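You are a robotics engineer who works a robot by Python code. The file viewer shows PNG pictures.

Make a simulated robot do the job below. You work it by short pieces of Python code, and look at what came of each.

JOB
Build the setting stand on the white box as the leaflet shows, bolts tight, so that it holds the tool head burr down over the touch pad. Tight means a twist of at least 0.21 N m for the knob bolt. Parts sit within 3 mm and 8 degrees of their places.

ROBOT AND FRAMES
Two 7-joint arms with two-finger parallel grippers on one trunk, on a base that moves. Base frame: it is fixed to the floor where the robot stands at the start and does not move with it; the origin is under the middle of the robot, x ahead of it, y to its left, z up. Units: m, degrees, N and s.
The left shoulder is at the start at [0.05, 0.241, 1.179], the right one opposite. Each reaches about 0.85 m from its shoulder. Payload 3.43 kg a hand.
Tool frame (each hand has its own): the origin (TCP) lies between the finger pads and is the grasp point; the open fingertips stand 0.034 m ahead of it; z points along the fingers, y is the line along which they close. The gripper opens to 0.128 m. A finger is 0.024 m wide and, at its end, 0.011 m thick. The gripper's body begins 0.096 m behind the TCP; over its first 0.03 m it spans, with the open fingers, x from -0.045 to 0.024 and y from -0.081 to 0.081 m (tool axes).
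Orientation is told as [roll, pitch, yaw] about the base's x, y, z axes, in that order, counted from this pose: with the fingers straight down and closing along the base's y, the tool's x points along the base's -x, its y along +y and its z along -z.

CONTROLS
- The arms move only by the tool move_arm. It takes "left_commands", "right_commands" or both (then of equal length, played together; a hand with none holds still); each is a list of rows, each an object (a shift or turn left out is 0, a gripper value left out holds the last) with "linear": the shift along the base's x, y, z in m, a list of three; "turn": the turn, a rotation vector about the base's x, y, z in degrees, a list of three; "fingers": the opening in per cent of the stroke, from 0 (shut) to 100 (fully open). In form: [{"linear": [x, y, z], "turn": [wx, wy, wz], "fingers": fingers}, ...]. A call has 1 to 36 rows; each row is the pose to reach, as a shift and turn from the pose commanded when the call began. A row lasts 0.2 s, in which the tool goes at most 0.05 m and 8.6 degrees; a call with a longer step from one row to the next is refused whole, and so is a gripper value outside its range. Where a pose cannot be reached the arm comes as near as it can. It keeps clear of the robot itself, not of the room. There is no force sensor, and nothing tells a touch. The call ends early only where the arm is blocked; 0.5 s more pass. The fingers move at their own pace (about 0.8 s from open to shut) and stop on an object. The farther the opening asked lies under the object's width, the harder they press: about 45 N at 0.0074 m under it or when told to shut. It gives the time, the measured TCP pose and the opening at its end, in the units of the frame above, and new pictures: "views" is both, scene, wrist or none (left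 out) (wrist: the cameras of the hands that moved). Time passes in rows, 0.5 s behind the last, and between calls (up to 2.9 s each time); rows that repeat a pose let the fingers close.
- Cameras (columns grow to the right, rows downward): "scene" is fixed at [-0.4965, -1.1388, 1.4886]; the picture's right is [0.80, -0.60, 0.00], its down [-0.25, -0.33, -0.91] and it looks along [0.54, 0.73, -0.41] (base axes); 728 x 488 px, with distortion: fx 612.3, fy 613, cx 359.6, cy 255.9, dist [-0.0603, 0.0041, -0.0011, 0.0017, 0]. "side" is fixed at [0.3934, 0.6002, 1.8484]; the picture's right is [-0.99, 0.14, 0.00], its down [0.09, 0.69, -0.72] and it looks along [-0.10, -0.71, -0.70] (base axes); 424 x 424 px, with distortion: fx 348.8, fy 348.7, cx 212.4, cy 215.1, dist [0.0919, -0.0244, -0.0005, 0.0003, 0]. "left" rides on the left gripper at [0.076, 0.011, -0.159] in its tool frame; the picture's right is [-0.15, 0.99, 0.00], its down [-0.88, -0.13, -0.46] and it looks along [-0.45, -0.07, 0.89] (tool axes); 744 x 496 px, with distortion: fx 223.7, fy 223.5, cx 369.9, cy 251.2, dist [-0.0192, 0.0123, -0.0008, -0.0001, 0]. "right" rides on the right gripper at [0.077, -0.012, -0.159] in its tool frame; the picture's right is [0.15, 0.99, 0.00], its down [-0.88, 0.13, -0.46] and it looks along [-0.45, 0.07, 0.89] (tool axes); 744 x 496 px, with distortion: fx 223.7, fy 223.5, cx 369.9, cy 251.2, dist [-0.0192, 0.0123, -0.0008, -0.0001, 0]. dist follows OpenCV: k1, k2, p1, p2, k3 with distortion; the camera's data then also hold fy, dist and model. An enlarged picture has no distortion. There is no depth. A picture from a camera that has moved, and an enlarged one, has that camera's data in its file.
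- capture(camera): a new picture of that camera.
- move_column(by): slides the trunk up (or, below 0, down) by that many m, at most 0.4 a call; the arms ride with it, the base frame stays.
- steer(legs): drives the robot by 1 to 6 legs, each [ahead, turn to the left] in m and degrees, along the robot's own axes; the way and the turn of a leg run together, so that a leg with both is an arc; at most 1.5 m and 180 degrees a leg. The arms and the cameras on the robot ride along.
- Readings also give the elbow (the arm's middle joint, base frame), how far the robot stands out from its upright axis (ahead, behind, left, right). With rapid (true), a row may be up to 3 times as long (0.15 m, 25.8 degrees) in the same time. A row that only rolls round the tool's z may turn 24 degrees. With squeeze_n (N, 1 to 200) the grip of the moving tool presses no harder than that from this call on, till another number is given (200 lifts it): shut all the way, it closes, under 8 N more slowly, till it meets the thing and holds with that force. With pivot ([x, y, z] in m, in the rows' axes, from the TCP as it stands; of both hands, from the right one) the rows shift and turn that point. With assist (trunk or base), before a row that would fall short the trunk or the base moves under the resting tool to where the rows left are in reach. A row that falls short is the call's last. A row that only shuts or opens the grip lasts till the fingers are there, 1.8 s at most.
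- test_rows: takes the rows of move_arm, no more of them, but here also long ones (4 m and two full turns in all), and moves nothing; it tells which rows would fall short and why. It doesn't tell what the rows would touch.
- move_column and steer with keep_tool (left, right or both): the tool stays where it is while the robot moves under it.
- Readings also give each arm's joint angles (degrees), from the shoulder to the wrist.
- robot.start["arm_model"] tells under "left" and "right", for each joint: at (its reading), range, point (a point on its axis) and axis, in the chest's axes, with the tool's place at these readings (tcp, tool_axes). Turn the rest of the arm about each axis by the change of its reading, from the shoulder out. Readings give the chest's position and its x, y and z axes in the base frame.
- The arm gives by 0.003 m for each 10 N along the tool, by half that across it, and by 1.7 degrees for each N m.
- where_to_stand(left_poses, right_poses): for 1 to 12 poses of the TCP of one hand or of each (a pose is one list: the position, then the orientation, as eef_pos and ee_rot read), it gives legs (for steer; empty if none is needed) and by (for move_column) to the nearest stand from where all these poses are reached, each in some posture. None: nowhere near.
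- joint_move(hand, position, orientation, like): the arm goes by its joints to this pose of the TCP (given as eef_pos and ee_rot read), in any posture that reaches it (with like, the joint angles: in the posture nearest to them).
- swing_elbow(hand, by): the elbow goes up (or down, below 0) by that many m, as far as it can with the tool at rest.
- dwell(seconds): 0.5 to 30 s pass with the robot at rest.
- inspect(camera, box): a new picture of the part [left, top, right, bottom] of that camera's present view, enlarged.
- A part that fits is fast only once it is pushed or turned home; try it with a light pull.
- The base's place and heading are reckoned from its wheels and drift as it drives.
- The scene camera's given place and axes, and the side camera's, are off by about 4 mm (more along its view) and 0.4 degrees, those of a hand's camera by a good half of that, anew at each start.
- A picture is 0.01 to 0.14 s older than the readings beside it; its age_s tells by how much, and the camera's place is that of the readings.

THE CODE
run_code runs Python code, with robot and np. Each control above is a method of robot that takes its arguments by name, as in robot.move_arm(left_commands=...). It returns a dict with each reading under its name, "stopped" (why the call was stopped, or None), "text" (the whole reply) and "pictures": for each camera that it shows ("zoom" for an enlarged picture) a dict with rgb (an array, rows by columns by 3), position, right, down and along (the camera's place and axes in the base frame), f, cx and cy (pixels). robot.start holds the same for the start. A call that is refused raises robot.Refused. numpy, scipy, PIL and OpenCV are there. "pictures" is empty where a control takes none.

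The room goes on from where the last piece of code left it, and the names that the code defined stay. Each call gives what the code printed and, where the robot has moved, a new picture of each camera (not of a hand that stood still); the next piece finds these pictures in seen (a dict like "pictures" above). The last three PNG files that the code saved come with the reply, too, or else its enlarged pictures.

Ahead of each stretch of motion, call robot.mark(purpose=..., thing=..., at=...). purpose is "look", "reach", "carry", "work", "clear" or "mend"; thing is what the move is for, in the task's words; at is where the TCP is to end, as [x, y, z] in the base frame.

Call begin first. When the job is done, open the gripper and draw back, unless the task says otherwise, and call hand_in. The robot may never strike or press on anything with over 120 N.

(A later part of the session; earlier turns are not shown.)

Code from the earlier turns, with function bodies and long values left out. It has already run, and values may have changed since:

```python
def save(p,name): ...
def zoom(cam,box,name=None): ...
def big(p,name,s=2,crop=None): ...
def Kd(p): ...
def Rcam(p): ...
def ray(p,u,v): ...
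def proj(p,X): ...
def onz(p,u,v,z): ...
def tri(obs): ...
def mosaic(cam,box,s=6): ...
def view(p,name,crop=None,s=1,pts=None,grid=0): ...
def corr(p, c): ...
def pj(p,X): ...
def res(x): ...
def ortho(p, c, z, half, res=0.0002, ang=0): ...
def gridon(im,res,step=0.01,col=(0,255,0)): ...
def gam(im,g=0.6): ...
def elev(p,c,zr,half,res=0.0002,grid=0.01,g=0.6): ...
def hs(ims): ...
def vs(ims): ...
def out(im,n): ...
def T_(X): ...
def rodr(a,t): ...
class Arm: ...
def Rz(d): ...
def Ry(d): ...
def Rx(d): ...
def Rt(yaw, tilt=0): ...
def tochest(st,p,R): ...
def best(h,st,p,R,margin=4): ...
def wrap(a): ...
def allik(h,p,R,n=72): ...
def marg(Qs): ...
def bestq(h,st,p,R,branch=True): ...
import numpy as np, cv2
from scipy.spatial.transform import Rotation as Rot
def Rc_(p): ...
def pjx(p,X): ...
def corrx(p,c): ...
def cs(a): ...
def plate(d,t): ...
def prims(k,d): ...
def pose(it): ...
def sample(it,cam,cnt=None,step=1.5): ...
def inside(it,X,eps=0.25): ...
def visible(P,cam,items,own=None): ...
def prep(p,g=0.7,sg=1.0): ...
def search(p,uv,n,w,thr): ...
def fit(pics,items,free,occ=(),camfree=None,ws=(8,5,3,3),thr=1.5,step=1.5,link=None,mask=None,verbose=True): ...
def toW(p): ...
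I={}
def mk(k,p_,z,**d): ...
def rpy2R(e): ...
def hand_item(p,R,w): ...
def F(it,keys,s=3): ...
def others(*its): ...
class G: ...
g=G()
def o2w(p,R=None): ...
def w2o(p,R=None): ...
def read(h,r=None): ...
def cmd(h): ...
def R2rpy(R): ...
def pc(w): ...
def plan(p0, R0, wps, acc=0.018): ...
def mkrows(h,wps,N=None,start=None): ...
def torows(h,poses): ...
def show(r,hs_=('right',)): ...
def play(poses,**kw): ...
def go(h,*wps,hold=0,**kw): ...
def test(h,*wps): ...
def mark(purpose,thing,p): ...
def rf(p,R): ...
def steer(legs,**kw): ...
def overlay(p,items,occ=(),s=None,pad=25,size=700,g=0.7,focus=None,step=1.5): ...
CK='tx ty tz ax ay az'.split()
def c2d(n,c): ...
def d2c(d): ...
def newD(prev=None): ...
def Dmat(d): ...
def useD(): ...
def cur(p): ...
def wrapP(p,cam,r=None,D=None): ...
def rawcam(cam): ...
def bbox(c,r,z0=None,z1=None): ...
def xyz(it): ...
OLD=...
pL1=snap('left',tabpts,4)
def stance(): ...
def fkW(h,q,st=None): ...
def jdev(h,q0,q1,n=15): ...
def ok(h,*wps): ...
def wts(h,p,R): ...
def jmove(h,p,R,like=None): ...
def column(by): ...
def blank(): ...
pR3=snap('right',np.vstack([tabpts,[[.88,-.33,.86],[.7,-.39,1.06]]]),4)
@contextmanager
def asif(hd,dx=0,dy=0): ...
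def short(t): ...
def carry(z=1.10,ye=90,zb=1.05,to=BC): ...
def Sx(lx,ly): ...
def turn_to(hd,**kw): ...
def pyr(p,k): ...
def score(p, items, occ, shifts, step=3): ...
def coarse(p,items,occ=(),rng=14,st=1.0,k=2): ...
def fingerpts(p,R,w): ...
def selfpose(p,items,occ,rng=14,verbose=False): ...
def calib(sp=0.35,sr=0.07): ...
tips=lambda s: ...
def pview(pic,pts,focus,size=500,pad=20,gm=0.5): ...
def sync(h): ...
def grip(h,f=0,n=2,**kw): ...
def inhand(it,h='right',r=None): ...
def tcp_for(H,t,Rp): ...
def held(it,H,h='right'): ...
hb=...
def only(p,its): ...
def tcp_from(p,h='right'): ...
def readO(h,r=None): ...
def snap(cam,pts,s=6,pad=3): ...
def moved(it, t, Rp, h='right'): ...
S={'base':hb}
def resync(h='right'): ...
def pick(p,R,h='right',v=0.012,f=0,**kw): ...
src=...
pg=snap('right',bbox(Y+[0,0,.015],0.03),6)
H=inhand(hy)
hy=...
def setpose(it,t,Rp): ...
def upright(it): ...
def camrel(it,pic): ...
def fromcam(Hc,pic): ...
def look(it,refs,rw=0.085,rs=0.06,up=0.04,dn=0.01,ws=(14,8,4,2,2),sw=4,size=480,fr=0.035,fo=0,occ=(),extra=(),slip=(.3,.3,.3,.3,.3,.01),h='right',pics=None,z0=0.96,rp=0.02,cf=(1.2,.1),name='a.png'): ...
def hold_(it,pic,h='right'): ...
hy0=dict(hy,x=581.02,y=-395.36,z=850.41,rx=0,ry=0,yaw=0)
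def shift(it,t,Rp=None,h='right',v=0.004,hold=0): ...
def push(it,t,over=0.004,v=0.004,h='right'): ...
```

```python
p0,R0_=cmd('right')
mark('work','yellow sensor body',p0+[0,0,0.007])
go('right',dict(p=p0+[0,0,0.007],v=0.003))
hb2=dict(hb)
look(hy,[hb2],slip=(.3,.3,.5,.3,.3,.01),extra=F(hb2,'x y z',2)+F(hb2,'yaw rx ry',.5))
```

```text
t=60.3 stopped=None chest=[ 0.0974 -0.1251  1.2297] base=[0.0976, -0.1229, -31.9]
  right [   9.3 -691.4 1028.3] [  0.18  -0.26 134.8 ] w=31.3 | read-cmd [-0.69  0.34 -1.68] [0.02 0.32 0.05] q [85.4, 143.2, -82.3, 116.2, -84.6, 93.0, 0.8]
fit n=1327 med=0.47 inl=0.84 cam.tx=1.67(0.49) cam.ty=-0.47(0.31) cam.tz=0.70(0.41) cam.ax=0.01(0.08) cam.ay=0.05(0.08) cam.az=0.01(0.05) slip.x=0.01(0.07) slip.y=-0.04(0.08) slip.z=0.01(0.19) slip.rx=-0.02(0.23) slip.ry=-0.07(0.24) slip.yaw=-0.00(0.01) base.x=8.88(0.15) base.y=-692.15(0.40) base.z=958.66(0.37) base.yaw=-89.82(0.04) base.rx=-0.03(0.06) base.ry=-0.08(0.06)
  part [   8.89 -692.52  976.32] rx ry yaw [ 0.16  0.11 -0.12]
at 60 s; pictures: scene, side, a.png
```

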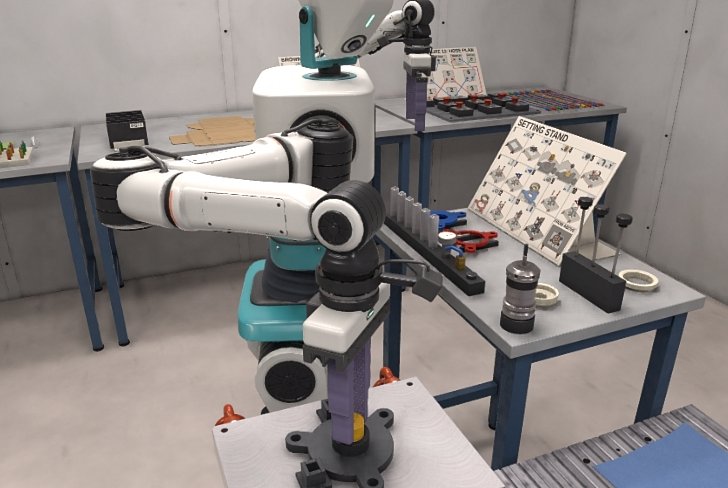

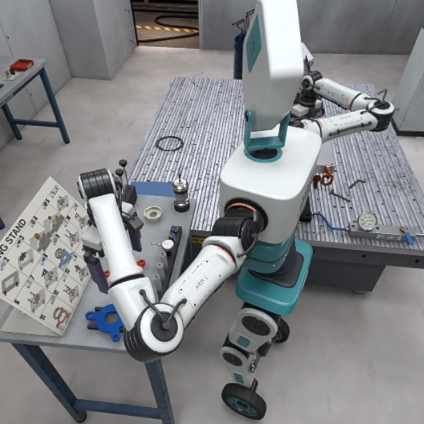

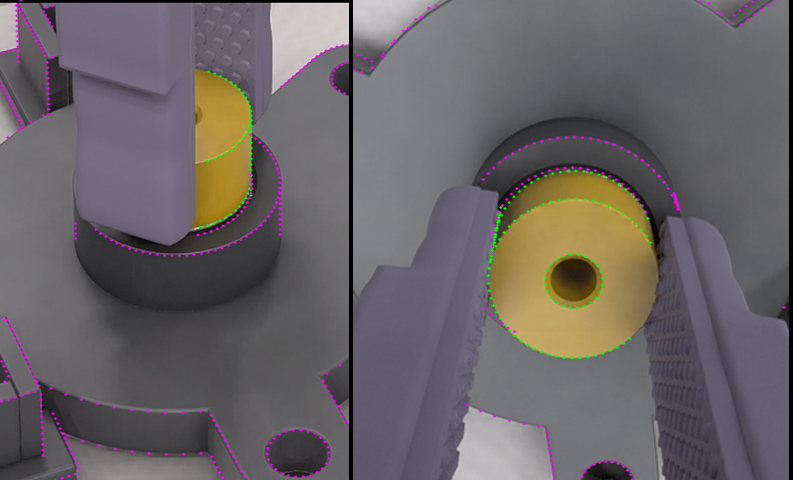

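```python
p0,R0_=cmd('right')
mark('work','yellow sensor body',p0-[0,0,0.003])
go('right',dict(p=p0-[0,0,0.015],v=0.004))
look(hy,[hb],slip=(.3,.3,1.5,.3,.3,.01),extra=F(hb,'x y',1)+F(hb,'yaw',.5))
```

```text
t=61.6 stopped=None chest=[ 0.0992 -0.1228  1.2292] base=[0.0976, -0.1229, -31.9]
  right [   8.4 -691.7 1025.9] [  0.08   0.54 134.6 ] w=31.3 | read-cmd [-1.53  0.02 10.92] [-0.48 -0.32 -0.15] q [85.6, 143.7, -83.5, 116.2, -85.2, 91.5, 0.5]
fit n=1269 med=0.48 inl=0.83 cam.tx=1.07(0.35) cam.ty=0.06(0.29) cam.tz=0.61(0.13) cam.ax=-0.05(0.07) cam.ay=0.06(0.08) cam.az=-0.07(0.05) slip.x=-0.05(0.07) slip.y=0.09(0.09) slip.z=1.76(0.21) slip.rx=0.14(0.25) slip.ry=0.06(0.25) slip.yaw=0.00(0.01) base.x=8.60(0.04) base.y=-692.95(0.05) base.yaw=-89.82(0.03)
  part [   8.54 -693.48  974.29] rx ry yaw [-0.22 -0.39 -0.36]
at 62 s; pictures: scene, right, side, a.png
```

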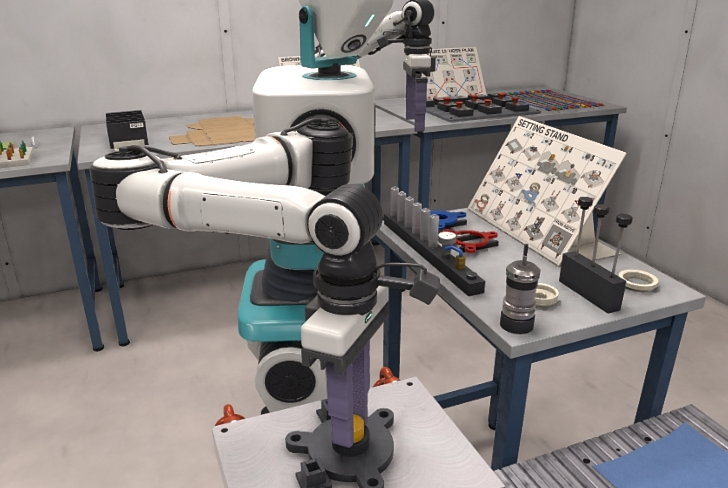

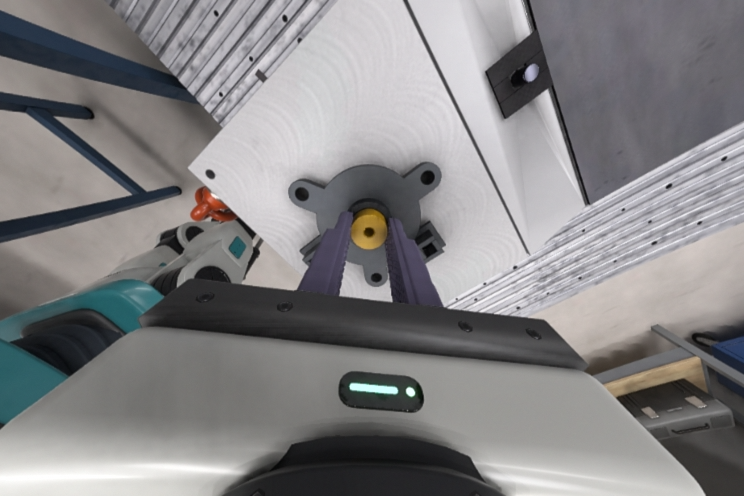

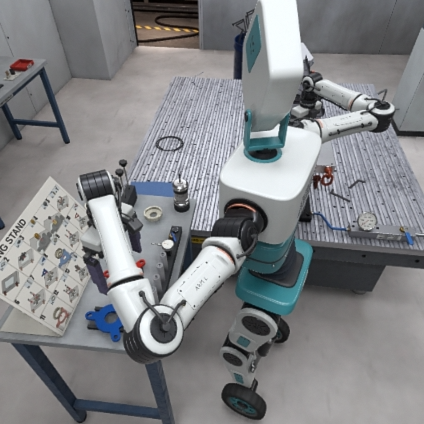

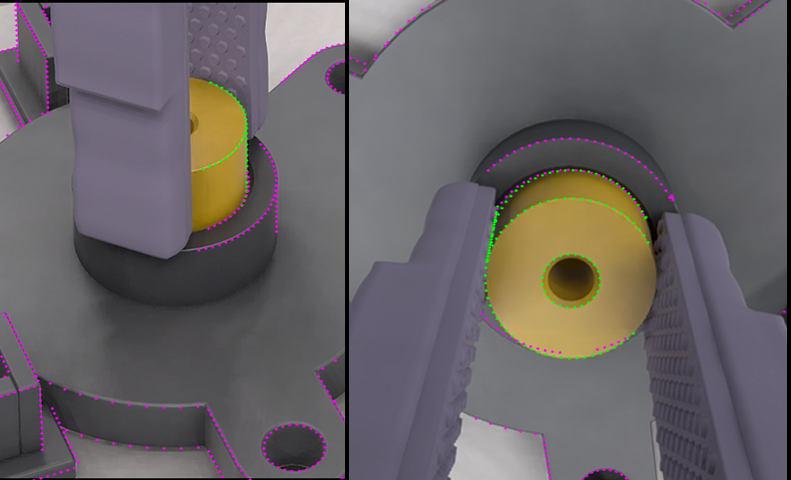

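```python
p0,R0_=cmd('right')
mark('work','yellow sensor body',p0+[0,0,0.013])
go('right',dict(p=p0+[0,0,0.0128],v=0.004))
hb2=dict(hb)
look(hy,[hb2],slip=(.3,.3,.5,.3,.3,.01),extra=F(hb2,'z',2)+F(hb2,'x y',.2)+F(hb2,'yaw rx ry',.5),size=380)
```

```text
t=62.7 stopped=None chest=[ 0.0968 -0.1249  1.2271] base=[0.0976, -0.1229, -31.9]
  right [   8.3 -692.1 1028.4] [ -0.02   0.04 134.9 ] w=30.6 | read-cmd [-1.73 -0.44  0.62] [-0.05 -0.04  0.15] q [85.0, 143.4, -82.6, 116.0, -84.4, 92.2, 0.3]
fit n=1277 med=0.44 inl=0.84 cam.tx=0.98(0.38) cam.ty=-0.41(0.30) cam.tz=0.10(0.22) cam.ax=-0.01(0.08) cam.ay=0.04(0.08) cam.az=-0.03(0.05) slip.x=0.01(0.07) slip.y=-0.04(0.09) slip.z=0.19(0.19) slip.rx=0.03(0.25) slip.ry=0.03(0.26) slip.yaw=0.00(0.01) base.z=959.35(0.17) base.x=8.63(0.07) base.y=-692.91(0.17) base.yaw=-89.82(0.04) base.rx=-0.08(0.06) base.ry=-0.05(0.06)
  part [   8.32 -693.36  977.39] rx ry yaw [ 0.37 -0.14  0.  ]
at 63 s; pictures: scene, right, side, a.png
```

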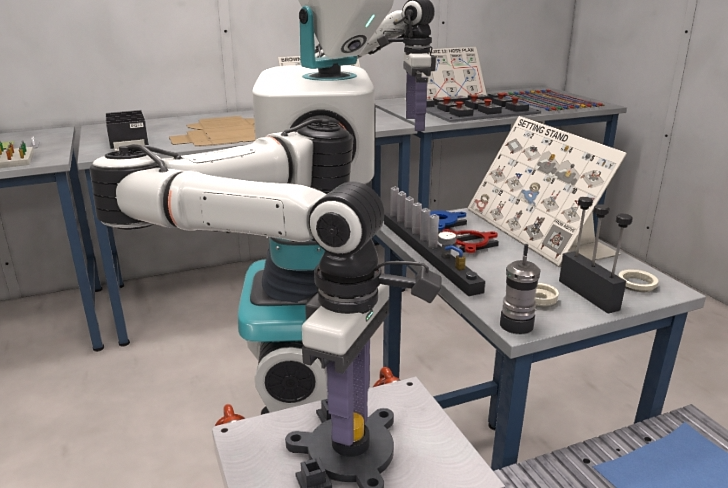

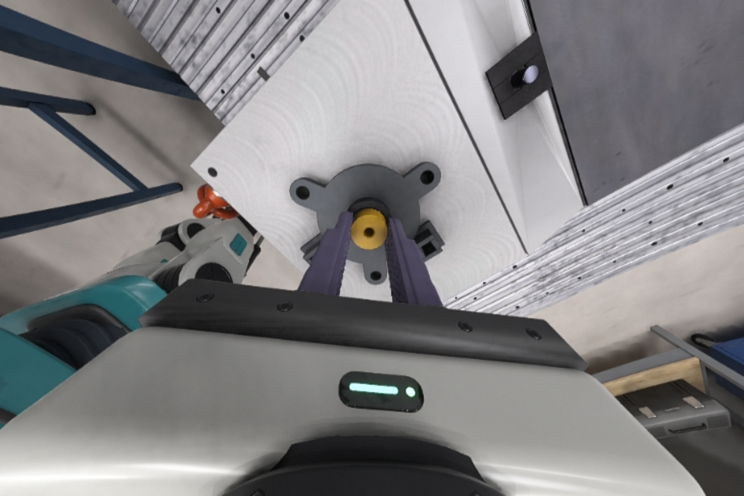

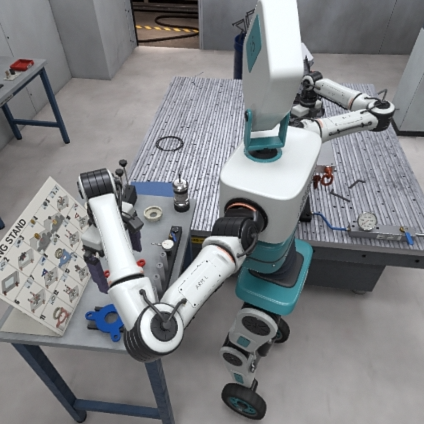

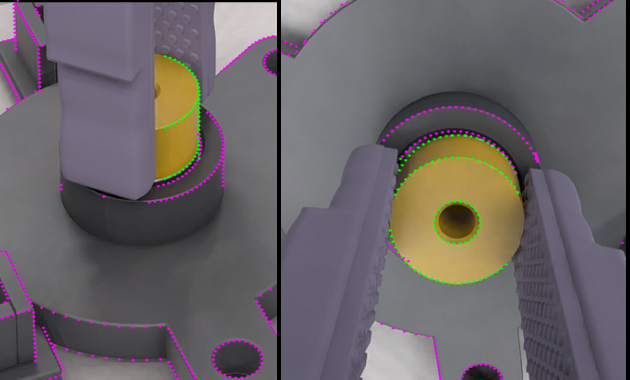

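```python
def release(w,h='right',dz=0):
    p,R=cmd(h); ps=[]
    if dz: ps=mkrows(h,[dict(p=p+[0,0,dz],v=0.003)]); p=ps[-1][0]
    return play({h:ps+[(p,R,pc(w))]})
mark('carry','yellow sensor body',cmd('right')[0]-[0,0,0.004])
release(0.044,dz=-0.004)
S['yel']=hy; hy.update(z=974.3,rx=0,ry=0)
I['pad'].update(R=11.9)
P_=xyz(I['pad']); p0,_=cmd('right')
mark('reach','touch pad',[P_[0],P_[1],0.9155])
w=[dict(p=p0+[0,0,0.06],r=0.04,v=0.035),dict(p=[0.34,-0.52,1.10],r=0.12,f=pc(0.037)),dict(p=[0.42,-0.26,1.08],R=Rt(135),r=0.07),dict(p=[P_[0],P_[1],1.0],r=0.04),dict(p=[P_[0],P_[1],0.938],v=0.025)]
o,t,n=ok('right',*w); print(t,n)
def find(it,r=0.03,keys='x y',dims='',occ=(),ws=(14,8,4,2),dz=0.01,h='right',s=6,size=420,name='a.png'):
    p=snap(h,bbox(xyz(it)+[0,0,dz],r),s); y=dict(it); fit([p],[y],F(y,keys,3)+F(y,dims,.3),occ=occ,ws=ws); out(overlay(p,[y],occ=occ,size=size),name); return y,p
if o:
    go('right',*w)
    hp,p1=find(I['pad'],dims='R',occ=[I['rack']])
```

```text
t=63.8 stopped=None chest=[ 0.0969 -0.1248  1.2272] base=[0.0976, -0.1229, -31.9]
  right [   8.9 -692.4 1023. ] [ -0.02   0.14 134.9 ] w=43.6 | read-cmd [-1.05 -0.68 -0.78] [-0.12 -0.11  0.15] q [85.2, 143.5, -83.5, 116.2, -84.9, 91.4, 0.3]
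every row is in reach 21
t=68.4 stopped=None chest=[ 0.0978 -0.1243  1.2299] base=[0.0976, -0.1229, -31.9]
  right [ 477.2 -206.3  937.6] [  0.08   0.14 134.9 ] w=37.0 | read-cmd [-0.99  0.87 -0.36] [-0.15 -0.04 -0.1 ] q [83.8, 12.7, -93.7, 103.3, -97.2, 86.6, 118.4]
fit n=76 med=0.62 inl=0.83 pad.x=477.12(0.09) pad.y=-206.99(0.09) pad.R=11.53(0.06)
at 68 s; pictures: scene, right, side, a.png
```

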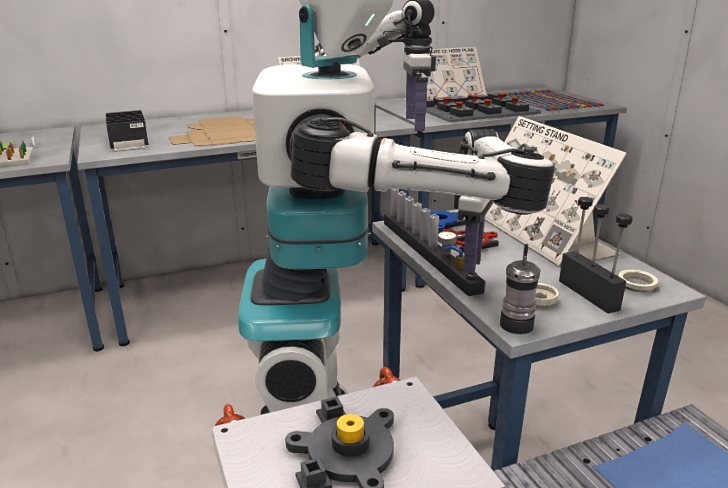

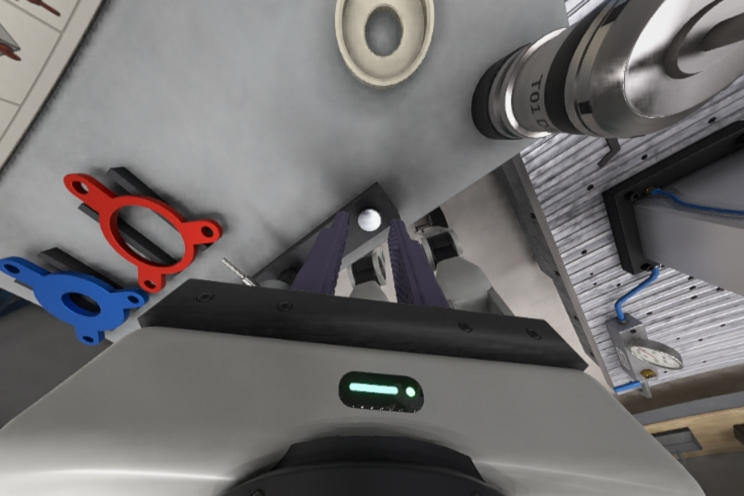

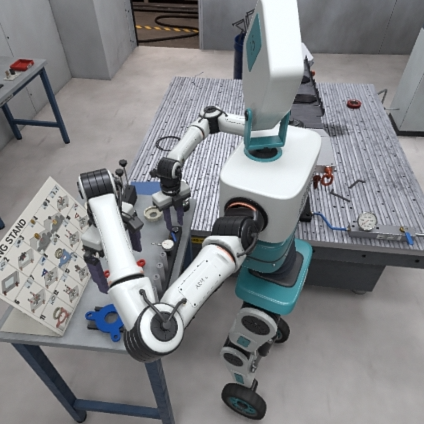

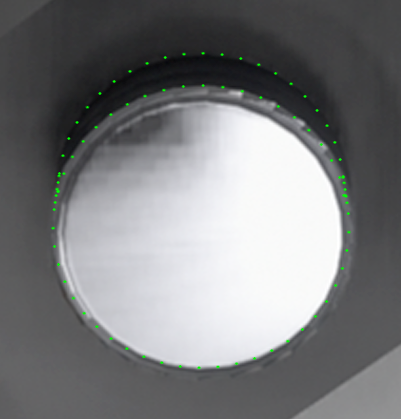

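```python
src=src.replace("if k=='pad': return [('t',0,0,d['R'],0,0,d['h'],'Oos')","if k=='pad': return [('t',0,0,d['R']-d['c'],0,0,d['h'],'O'),('t',0,0,d['R'],0,0,d['h']-d['c'],'Oos')"); open('vis.py','w').write(src); exec(src)
I['pad'].update(R=12,c=1,z=879.6,h=9.4)
hp=dict(I['pad'],x=477,y=-206.7); fit([p1],[hp],F(hp,'x y',3)+F(hp,'R c',.3),occ=[I['rack']],ws=(5,3,2))
pick([hp['x']/1000,hp['y']/1000,0.9152],Rt(135))
hp,pg=find(hp,occ=[I['rack']],ws=(8,4,2),name='b.png',size=300); hold_(hp,pg); print(g.H[0]*1000)
psn=snap('scene',bbox(xyz(hb),0.085,0.96,1.01),6); fit([psn],[hb,hy],F(hb,'x y yaw',2)+F(hy,'x y z',.5),ws=(4,3,2))
tP=xyz(hy)+[0,0,0.031+0.012+0.004]
pT=tP-Rt(90)@g.H[0]; p0,R0_=cmd('right')
mark('carry','touch pad',pT-[0,0,0.016])
w=[dict(p=p0+[0,0,0.02],v=0.008,r=0.005),dict(p=p0+[0,0,0.07],r=0.04),dict(p=[0.41,-0.25,1.09],r=0.06),dict(p=[0.32,-0.54,1.11],R=Rt(110),r=0.12),dict(p=[pT[0],pT[1],1.11],R=Rt(90),r=0.04),dict(p=pT,v=0.015)]
o,t,n=ok('right',*w); print(t,n)
if o:
    go('right',*w,hold=1)
    look(hp,[hb,hy],dn=0.015,up=0.02,fr=0.025,fo=-0.005)
```

```text
fit n=117 med=0.27 inl=0.85 pad.x=476.56(0.07) pad.y=-206.71(0.06) pad.R=11.90(0.06) pad.c=1.04(0.09)
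t=70.0 stopped=None chest=[ 0.0978 -0.1239  1.2288] base=[0.0976, -0.1229, -31.9]
  right [ 477.4 -206.8  915.1] [ -0.02   0.24 134.9 ] w=22.3 | read-cmd [ 0.88 -0.08 -0.06] [-0.15 -0.18 -0.1 ] q [82.4, 12.5, -96.3, 102.3, -99.1, 84.0, 118.1]
fit n=56 med=0.78 inl=0.70 pad.x=477.03(0.12) pad.y=-206.76(0.11)
[-1.6002  1.292  34.1651]
fit n=873 med=0.61 inl=0.88 base.x=8.55(0.03) base.y=-692.99(0.05) base.yaw=-89.80(0.03) yel.x=8.35(0.14) yel.y=-693.24(0.35) yel.z=974.30(0.32)
every row is in reach 24
t=75.4 stopped=None chest=[ 0.0971 -0.1242  1.2259] base=[0.0976, -0.1229, -31.9]
  right [  10.1 -695.  1054.7] [-0.14 -0.09 90.3 ] w=22.3 | read-cmd [ 0.44 -0.14 -0.74] [ 0.09 -0.14  0.3 ] q [84.1, 142.4, -76.9, 114.1, -81.7, 96.6, 44.7]
fit n=1651 med=0.59 inl=0.84 cam.tx=1.11(0.34) cam.ty=-1.42(0.33) cam.tz=-0.18(0.15) cam.ax=0.04(0.07) cam.ay=0.10(0.07) cam.az=-0.03(0.05) slip.x=0.06(0.13) slip.y=-0.11(0.15) slip.z=-0.03(0.21) slip.rx=0.00(0.28) slip.ry=0.01(0.29) slip.yaw=0.00(0.01)
  part [   7.82 -696.12 1021.1 ] rx ry yaw [  0.01  -0.19 -44.54]
at 75 s; pictures: scene, right, side, b.png, a.png
```

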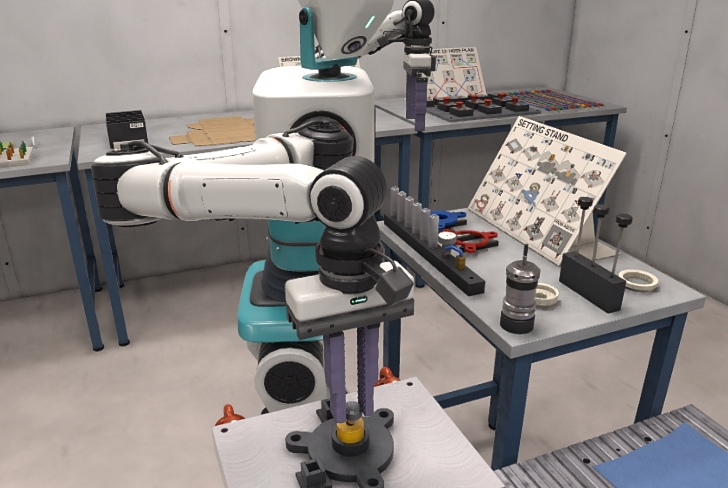

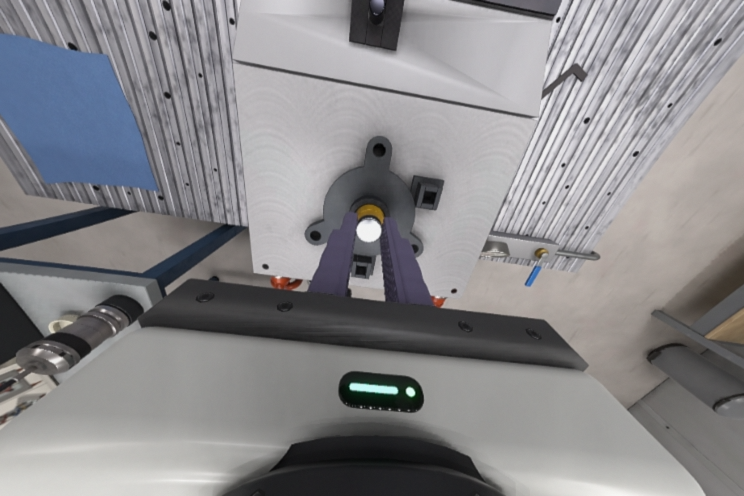

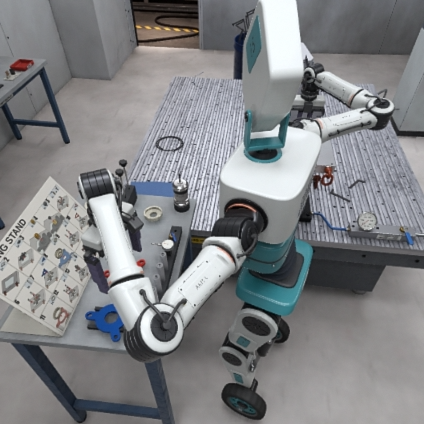

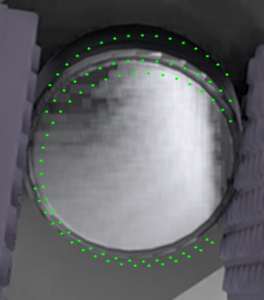

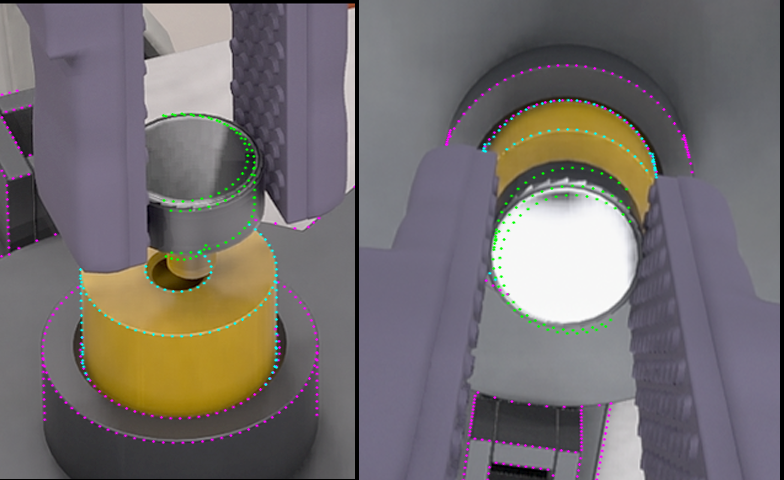

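```python
def coarse2(p,items,occ=(),rng=4,st=0.4,step=1.5):
    sh=[(x,y,0) for x in np.arange(-rng,rng+.01,st) for y in np.arange(-rng,rng+.01,st)]
    s=score(p,items,occ,sh,step); return np.array(sh[s.argmax()])
def find(it,r=0.03,keys='x y',dims='',occ=(),ws=(5,3,2),dz=0.01,h='right',s=6,size=380,name='a.png',p=None,rng=4,sg=1.5):
    p=p or snap(h,bbox(xyz(it)+[0,0,dz],r),s); y=dict(it); sh=coarse2(p,[y],occ,rng); y['x']+=sh[0]; y['y']+=sh[1]
    fit([p],[y],F(y,keys,sg)+F(y,dims,.3),occ=occ,ws=ws); out(overlay(p,[y],occ=occ,size=size),name); return y,p
def look(it,refs,rw=0.085,rs=0.06,up=0.04,dn=0.01,ws=(6,4,2,2),sw=4,size=440,fr=0.035,fo=0,occ=(),extra=(),slip=(.3,.3,.3,.3,.3,.01),h='right',pics=None,z0=0.96,rp=0.02,cf=(1.2,.1),name='a.png',rng=3.2,re=0):
    c=xyz(S['base'])
    if pics is None:
        t=xyz(held(it,g.H,h))
        pw_=snap(h,np.vstack([bbox(c,rw,z0,z0+0.03),bbox(t,rp,t[2]-dn,t[2]+up)]),sw)
        ps_=snap('scene',np.vstack([bbox(c,rs,z0,z0+0.03),bbox(t,rp,t[2]-dn,t[2]+up)]),6)
    else: ps_,pw_=pics
    A=dict(k='cal',n='cam',**{k:0 for k in CK}); SL=dict(k='cal',n='slip',x=0,y=0,z=0,rx=0,ry=0,yaw=0)
    def link():
        pw_['adj']=d2c(A); t,Rp=fromcam(g.Hc,pw_); M=Rot.from_rotvec(np.radians([SL['rx'],SL['ry'],SL['yaw']])).as_matrix(); pv=t+Rp@g.piv
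        setpose(it,pv+M@(t-pv)+xyz(SL),M@Rp)
    link()
    if re:
        sh=coarse2(pw_,[it],occ,re,0.3); it['x']+=sh[0]; it['y']+=sh[1]; g.Hc=camrel(it,pw_); print('re',sh)
    sh=coarse2(pw_,list(refs),[it]+list(occ),rng,max(0.4,rng/10),3); A.update(zip(CK[:3],Rc_(cur(pw_)).T@(-sh))); link()
    fit([ps_,pw_],list(refs)+[it],F(A,'tx ty tz',cf[0])+F(A,'ax ay az',cf[1])+[(SL,k,s) for k,s in zip('x y z rx ry yaw'.split(),slip)]+list(extra),occ=occ,link=link,ws=ws)
    g.Hc=camrel(it,pw_); g.raw=(ps_,pw_)
    print('  part',(xyz(it)*1000).round(2),'rx ry yaw',np.round([it['rx'],it['ry'],it['yaw']],2))
    out(hs([overlay(c_,[it]+list(refs),occ=occ,size=size,focus=bbox(xyz(it)+[0,0,fo],fr)) for c_ in (ps_,pw_)]),name)
hp0,_=find(dict(I['pad'],x=477,y=-206.7),p=pg,occ=[I['rack']],name='b.png',size=250)
g.Hc=camrel(hp0,pg); t_,R_=tcp_from(pg); t_,R_=o2w(t_,R_); g.H=(R_.T@(xyz(hp0)-t_),R_.T); print(g.H[0]*1000)
hp=hp0
look(hp,[hb,hy],pics=g.raw,fr=0.025,fo=-0.005,extra=F(hp,'l',4)+F(hp,'r',.4),ws=(8,6,4,2,2))
```

```text
fit n=76 med=0.52 inl=0.76 pad.x=478.61(0.09) pad.y=-206.53(0.08)
[-0.6414  0.0144 34.1656]
fit n=1709 med=0.56 inl=0.85 cam.tx=1.23(0.34) cam.ty=-1.43(0.32) cam.tz=-0.34(0.15) cam.ax=0.03(0.07) cam.ay=0.07(0.07) cam.az=-0.05(0.05) slip.x=0.04(0.09) slip.y=0.01(0.11) slip.z=0.17(0.20) slip.rx=-0.04(0.27) slip.ry=-0.02(0.29) slip.yaw=-0.00(0.01) pad.l=7.43(0.56) pad.r=4.01(0.39)
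  part [   9.07 -697.   1021.45] rx ry yaw [ -0.02  -0.25 -44.54]
at 75 s; pictures: b.png, a.png
```

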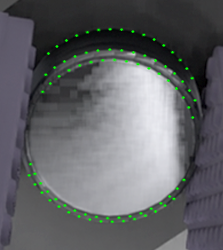

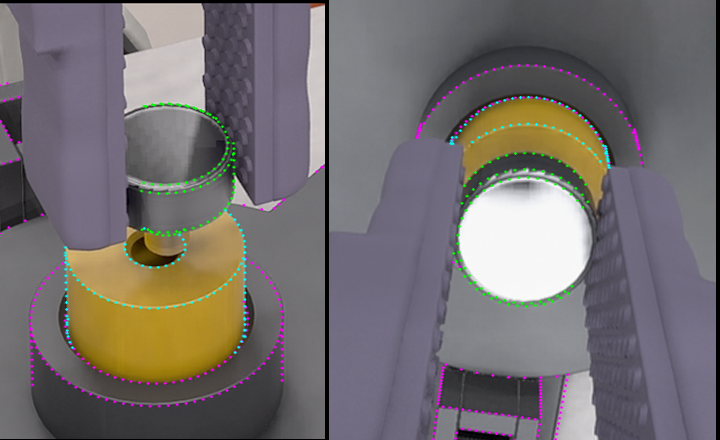

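```python
hp['l']=12
look(hp,[hb,hy],pics=g.raw,fr=0.025,fo=-0.005,extra=F(hp,'l',1)+F(hp,'r',.4),re=1.2)
tp=xyz(hy)+[0,0,hy['h']/1000]
shift(hp,tp+[0,0,hp['l']/1000+0.0012],upright(hp),v=0.003)
look(hp,[hb,hy],dn=0.015,up=0.02,fr=0.022,fo=-0.005)
print(tp)
```

```text
re [-0.3 -0.3  0. ]
fit n=1713 med=0.55 inl=0.85 cam.tx=1.22(0.33) cam.ty=-1.49(0.31) cam.tz=-0.30(0.15) cam.ax=0.02(0.07) cam.ay=0.07(0.07) cam.az=-0.04(0.05) slip.x=0.26(0.08) slip.y=0.19(0.11) slip.z=0.19(0.20) slip.rx=-0.07(0.26) slip.ry=-0.05(0.27) slip.yaw=-0.00(0.01) pad.l=11.94(0.29) pad.r=3.98(0.16)
  part [   9.04 -697.13 1021.59] rx ry yaw [ -0.08  -0.29 -44.54]
t=76.3 stopped=None chest=[ 0.0972 -0.1243  1.2259] base=[0.0976, -0.1229, -31.9]
  right [  10.5 -691.7 1053.3] [ 0.36 -0.19 90.3 ] w=22.3 | read-cmd [ 1.37 -0.68  0.96] [0.11 0.07 0.3 ] q [84.0, 142.7, -77.6, 115.1, -82.0, 96.3, 45.3]
fit n=1667 med=0.57 inl=0.85 cam.tx=0.52(0.33) cam.ty=-0.16(0.31) cam.tz=0.28(0.14) cam.ax=0.01(0.07) cam.ay=0.07(0.07) cam.az=-0.06(0.05) slip.x=0.05(0.09) slip.y=0.01(0.11) slip.z=0.08(0.19) slip.rx=-0.06(0.25) slip.ry=-0.02(0.26) slip.yaw=-0.00(0.01)
  part [   8.93 -693.3  1017.74] rx ry yaw [  0.05   0.25 -44.63]
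[ 0.0083 -0.6932  1.0053]
at 76 s; pictures: scene, right, side, a.png
```

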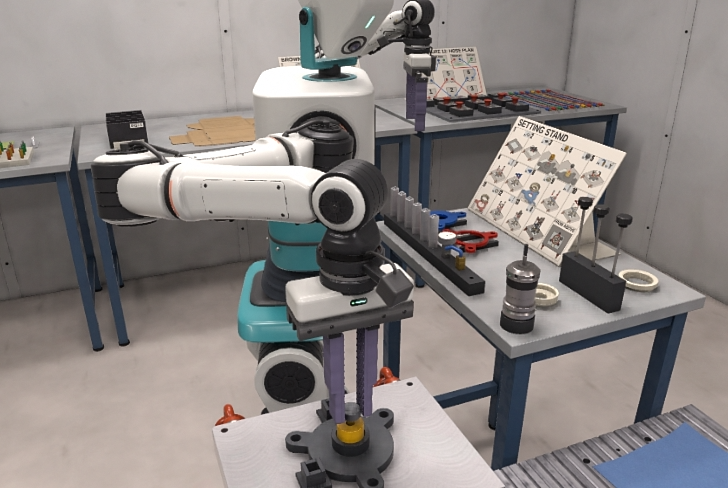

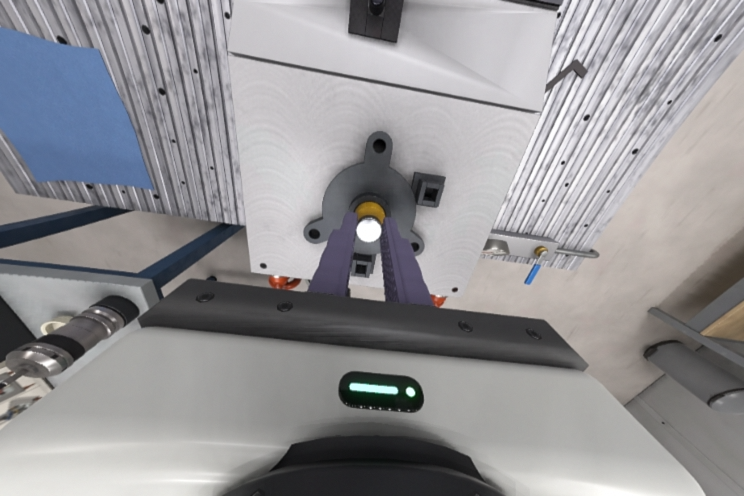

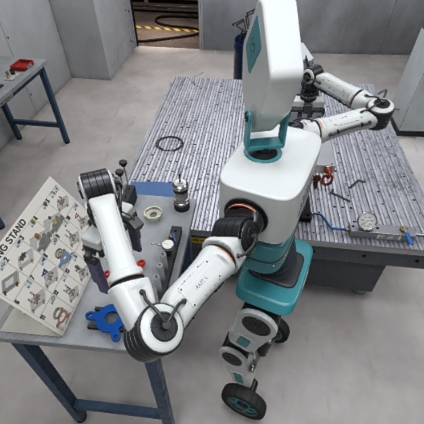

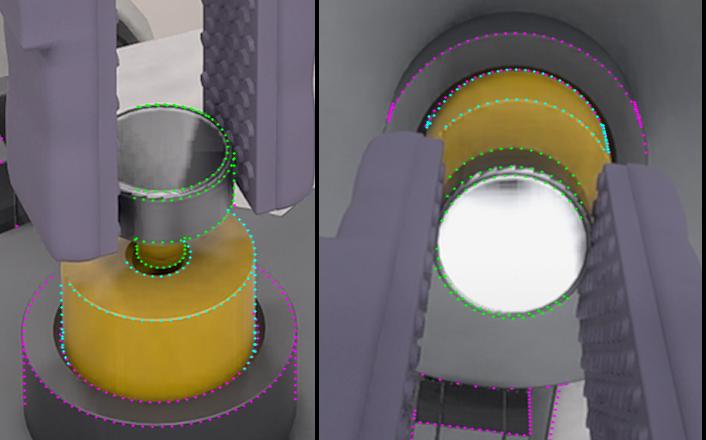

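```python
mark('work','touch pad',cmd('right')[0]-[0,0,0.0125])
push(hp,tp,over=0.004)
look(hp,[hb,hy],dn=0.015,up=0.02,fr=0.022,fo=0,slip=(.3,.3,1,.3,.3,.01),extra=F(hb,'x y',1)+F(hy,'x y',.5))
```

```text
t=77.6 stopped=None chest=[ 0.0969 -0.1231  1.2259] base=[0.0976, -0.1229, -31.9]
  right [   8.5 -692.8 1039.8] [ 0.26  0.21 90.4 ] w=22.3 | read-cmd [-0.02 -1.86  3.85] [-0.29 -0.03  0.4 ] q [84.4, 143.1, -79.9, 115.7, -83.3, 94.2, 45.1]
fit n=1568 med=0.56 inl=0.83 cam.tx=0.79(0.32) cam.ty=-1.92(0.32) cam.tz=-1.22(0.14) cam.ax=-0.02(0.07) cam.ay=0.04(0.07) cam.az=-0.04(0.05) slip.x=-0.02(0.09) slip.y=0.15(0.13) slip.z=-0.58(0.23) slip.rx=-0.07(0.27) slip.ry=0.02(0.29) slip.yaw=-0.00(0.01) base.x=8.58(0.03) base.y=-692.96(0.05) yel.x=8.42(0.09) yel.y=-692.94(0.11)
  part [   8.02 -693.21 1005.58] rx ry yaw [ -0.3    0.18 -44.66]
at 78 s; pictures: scene, right, side, a.png
```

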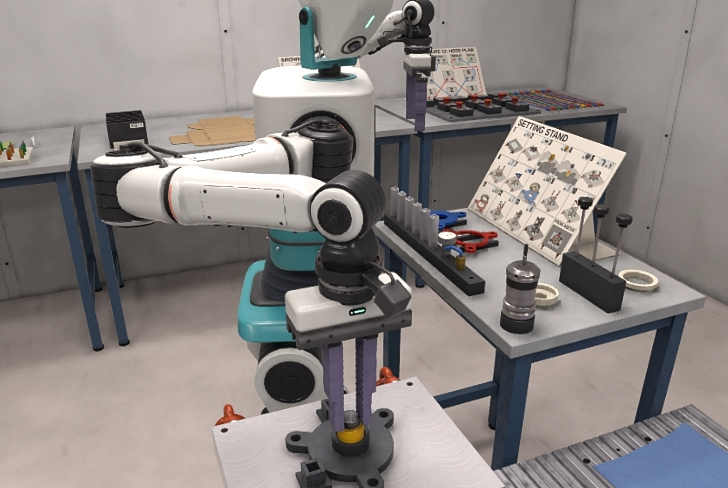

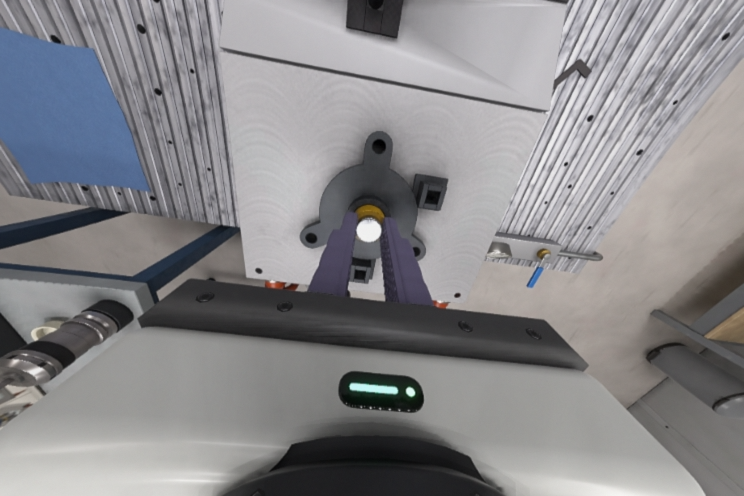

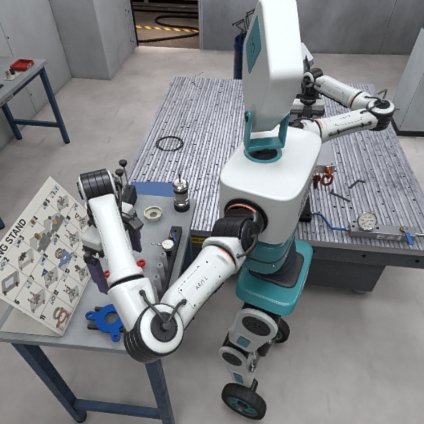

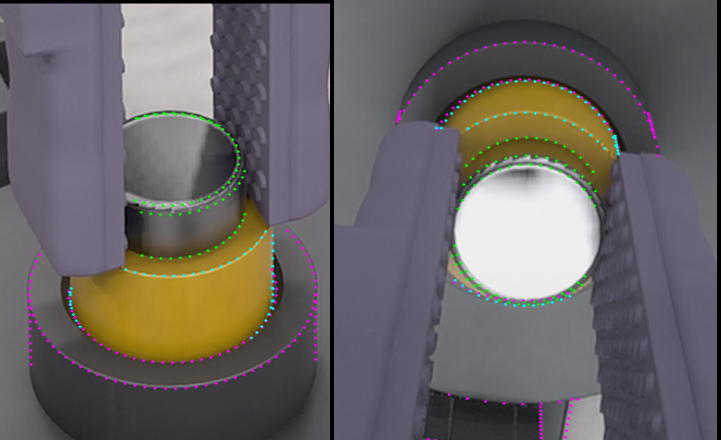

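```python
S['pad']=hp; hp.update(z=1005.4,rx=0,ry=0)
N_=xyz(I['noz'])
def cc(p): q=cur(p); q.pop('cam',None); return q
ims=[gridon(gam(ortho(cc(p),N_,0.924,0.045,0.0002,0)),0.0002) for p in (pR3,pL1,OLD[1])]
def elev_dir(p,c,ang,zr,half,res=0.00015):
    ex=np.array([np.cos(np.radians(ang)),np.sin(np.radians(ang)),0]); n=int(2*half/res); m=int((zr[1]-zr[0])/res); J,I_=np.meshgrid(np.arange(n),np.arange(m))
    X=np.array([c[0],c[1],zr[1]])+((J-n/2)*res)[...,None]*ex+(-I_*res)[...,None]*np.array([0,0,1.]); uv=pjx(p,X.reshape(-1,3)).reshape(m,n,2).astype(np.float32)
    return gridon(gam(cv2.remap(np.asarray(p['rgb']).astype(np.uint8),uv[...,0],uv[...,1],cv2.INTER_CUBIC)),res)
out(vs([hs(ims),elev_dir(cc(OLD[0]),N_,-60,(0.875,0.945),0.06)]),'a.png')
```

```text
at 78 s; pictures: a.png
```

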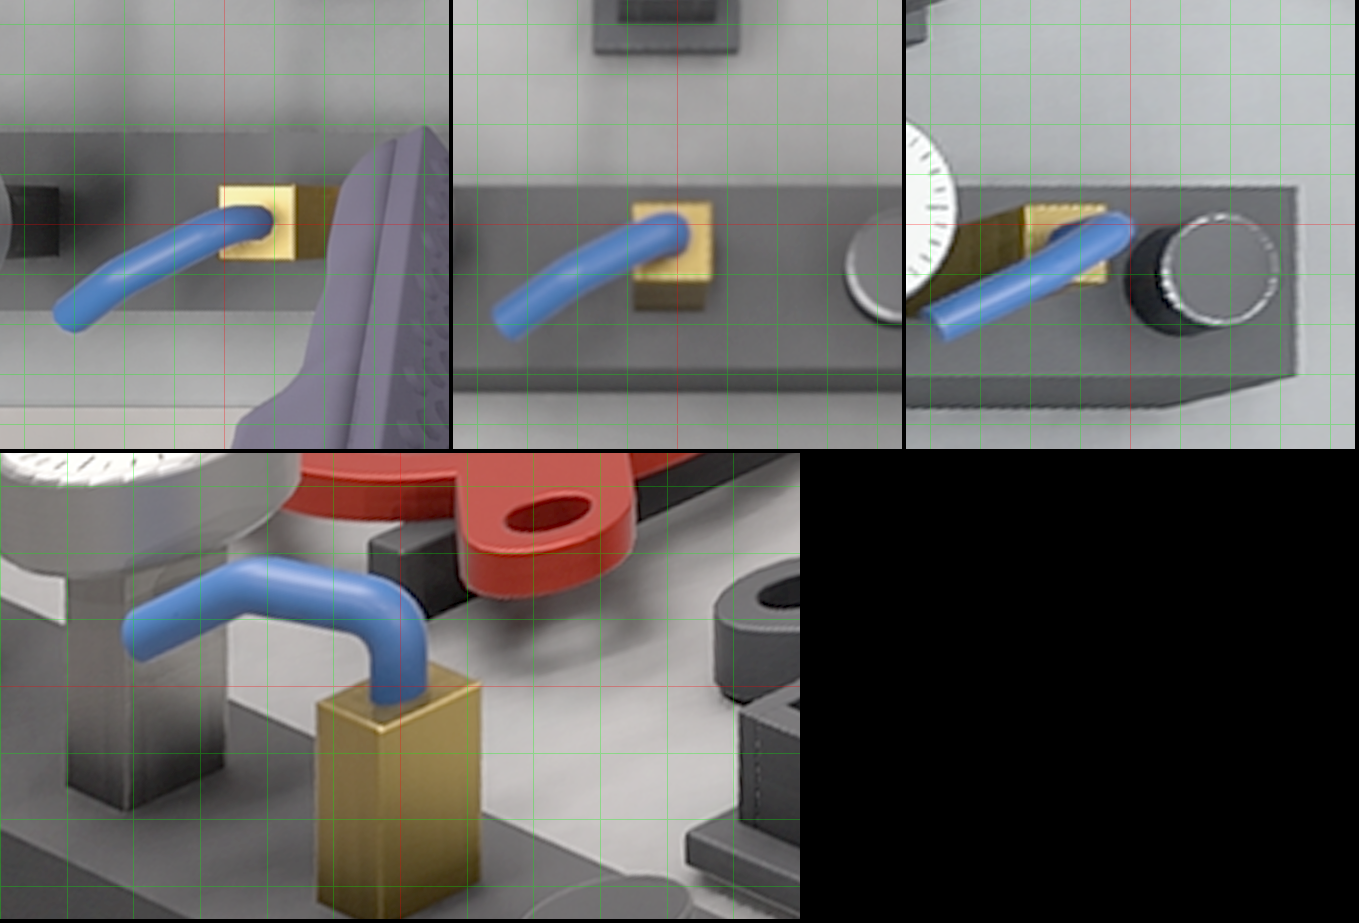

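```python
src=src.replace("('b',0,0,d['p'],d['p'],-d['l'],0,0,0,'BV')]\n    if k=='dial'","('b',0,0,d['p'],d['p'],-d['l'],0,0,0,'BV'),('t',0,0,4.5,0,d['h'],d['h']+17,''),('b',-9.6,17.5,22,4.8,d['h']+8,d['h']+19,118.7,0,'')]\n    if k=='dial'"); open('vis.py','w').write(src); exec(src)
mark('clear','touch pad',cmd('right')[0]+[0,0,0.05])
release(0.034,dz=0.003)
I['noz'].update(yaw=0,w=7.9,h=30,z=879.7)
N_=xyz(I['noz'])+[0,-0.0085,0]; p0,_=cmd('right')
mark('reach','nozzle',[N_[0],N_[1],0.930])
w=[dict(p=p0+[0,0,0.05],r=0.04,v=0.035),dict(p=[0.34,-0.52,1.10],R=Rt(175),r=0.12,f=pc(0.032)),dict(p=[0.43,-0.23,1.07],R=Rt(260),r=0.07),dict(p=[N_[0],N_[1],1.01],R=Rt(270),r=0.04),dict(p=[N_[0],N_[1],0.97],v=0.025)]
o,t,n=ok('right',*w); print(t,n)
if o:
    go('right',*w)
    hn,p1=find(I['noz'],r=0.035,dz=0.02,occ=[I['rack'],I['dial']],size=500)
```

```text
t=78.7 stopped=None chest=[ 0.0989 -0.124   1.2265] base=[0.0976, -0.1229, -31.9]
  right [  10.7 -691.  1038.9] [ 0.26  0.21 90.4 ] w=34.6 | read-cmd [ 2.21 -0.07 -0.05] [-0.29 -0.03  0.4 ] q [84.4, 143.3, -80.2, 116.1, -83.4, 94.0, 45.4]
every row is in reach 28
t=84.7 stopped=None chest=[ 0.0981 -0.125   1.2283] base=[0.0976, -0.1229, -31.9]
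  right [ 477.8 -167.7  968.5] [  0.04  -0.21 -89.5 ] w=31.9 | read-cmd [-0.2  -1.85 -1.46] [-0.21 -0.04  0.5 ] q [85.7, 5.9, -89.8, 100.2, -94.4, 90.7, -13.9]
fit n=61 med=0.25 inl=0.97 noz.x=477.56(0.07) noz.y=-156.00(0.10)
at 85 s; pictures: scene, right, side, a.png
```

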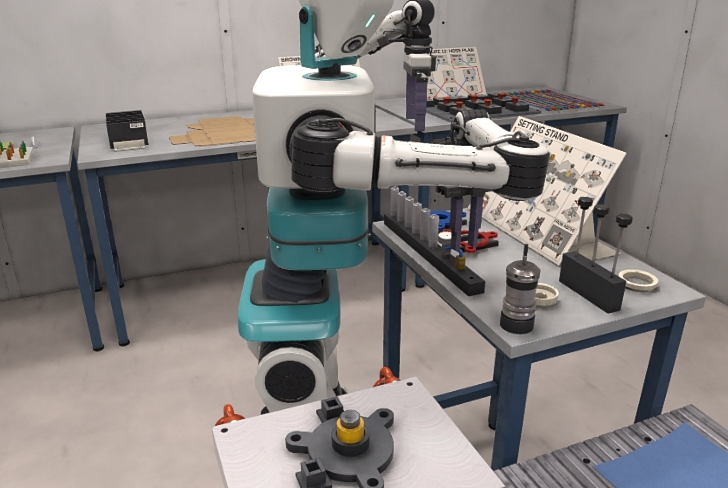

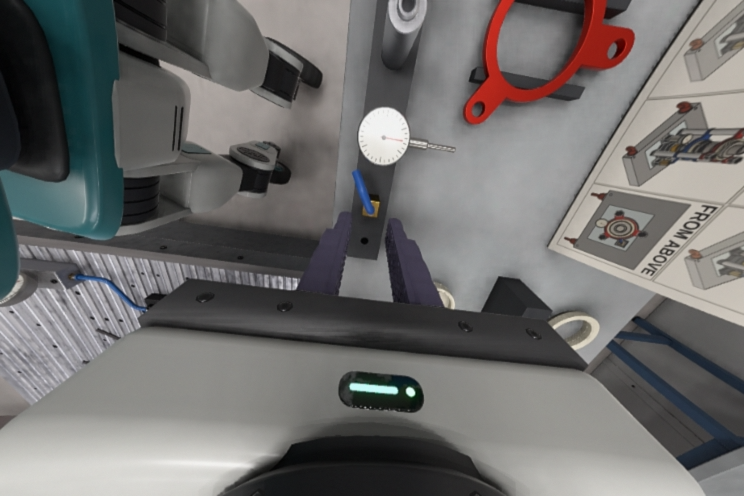

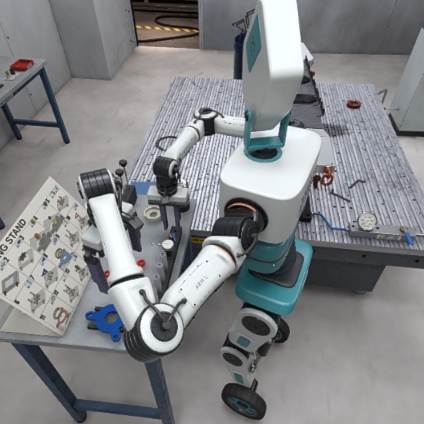

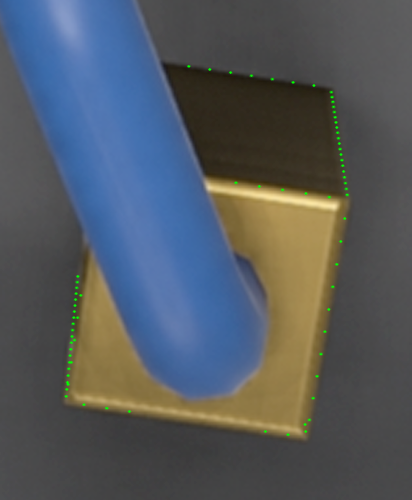

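```python
pick([hn['x']/1000,hn['y']/1000-0.0082,0.930],Rt(270),v=0.014)
hn,pg=find(hn,r=0.035,dz=0.02,occ=[I['rack'],I['dial']],name='b.png',size=250); hold_(hn,pg); print(g.H[0]*1000)
def spt(lx,ly,lz):
    t,R=pose(S['base']); return t+R@np.array([lx,ly,lz])/1000
tN=spt(32,-58,26.3)
pT,RTc=tcp_for(g.H,tN+[0,0,0.025],Rz(hb['yaw'])); p0,R0_=cmd('right')
mark('carry','nozzle',pT-[0,0,0.025])
w=[dict(p=p0+[0,0,0.024],v=0.008,r=0.005),dict(p=p0+[0,0,0.08],r=0.04),dict(p=[0.40,-0.25,1.11],R=Rt(255),r=0.06),dict(p=[0.30,-0.58,1.12],R=Rt(210),r=0.12),dict(p=[pT[0],pT[1],1.125],R=RTc,r=0.04),dict(p=pT,v=0.015)]
o,t,n=ok('right',*w); print(t,n)
if o:
    go('right',*w,hold=1)
    look(hn,[hb,hy],dn=0.02,up=0.04,rs=0.085,fr=0.03,fo=-0.005,occ=[hp],extra=F(hn,'l',3)+F(hn,'p',.3),slip=(.3,.3,.3,.5,.5,.3),size=520)
```

```text
t=86.5 stopped=None chest=[ 0.0979 -0.1248  1.2282] base=[0.0976, -0.1229, -31.9]
  right [ 478.1 -166.2  931.6] [ -0.56  -0.01 -90.2 ] w=15.1 | read-cmd [ 0.5  -2.01  1.64] [-0.01  0.56 -0.2 ] q [82.1, 5.4, -93.1, 98.0, -97.7, 87.4, -14.6]
fit n=36 med=0.32 inl=0.81 noz.x=480.00(0.13) noz.y=-157.64(0.09)
[ 7.2544 -0.0324 52.1541]
every row is in reach 27
t=92.4 stopped=None chest=[ 0.0977 -0.1243  1.2255] base=[0.0976, -0.1229, -31.9]
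  right [ -54.4 -727.4 1064. ] [ -0.59   0.14 179.7 ] w=15.1 | read-cmd [ 2.15 -1.7   1.13] [ 0.09 -0.17 -0.32] q [80.1, 144.5, -77.3, 101.5, -80.3, 95.6, -59.2]
fit n=1591 med=0.62 inl=0.81 cam.tx=0.17(0.35) cam.ty=0.91(0.29) cam.tz=0.05(0.21) cam.ax=-0.03(0.07) cam.ay=0.06(0.07) cam.az=-0.07(0.05) slip.x=0.08(0.14) slip.y=-0.13(0.19) slip.z=0.03(0.28) slip.rx=-0.04(0.44) slip.ry=-0.24(0.26) slip.yaw=-0.05(0.28) noz.l=13.68(0.45) noz.p=5.98(0.08)
  part [ -47.4  -728.12 1011.24] rx ry yaw [ -0.02  -0.32 -90.01]
at 92 s; pictures: scene, right, side, b.png, a.png
```

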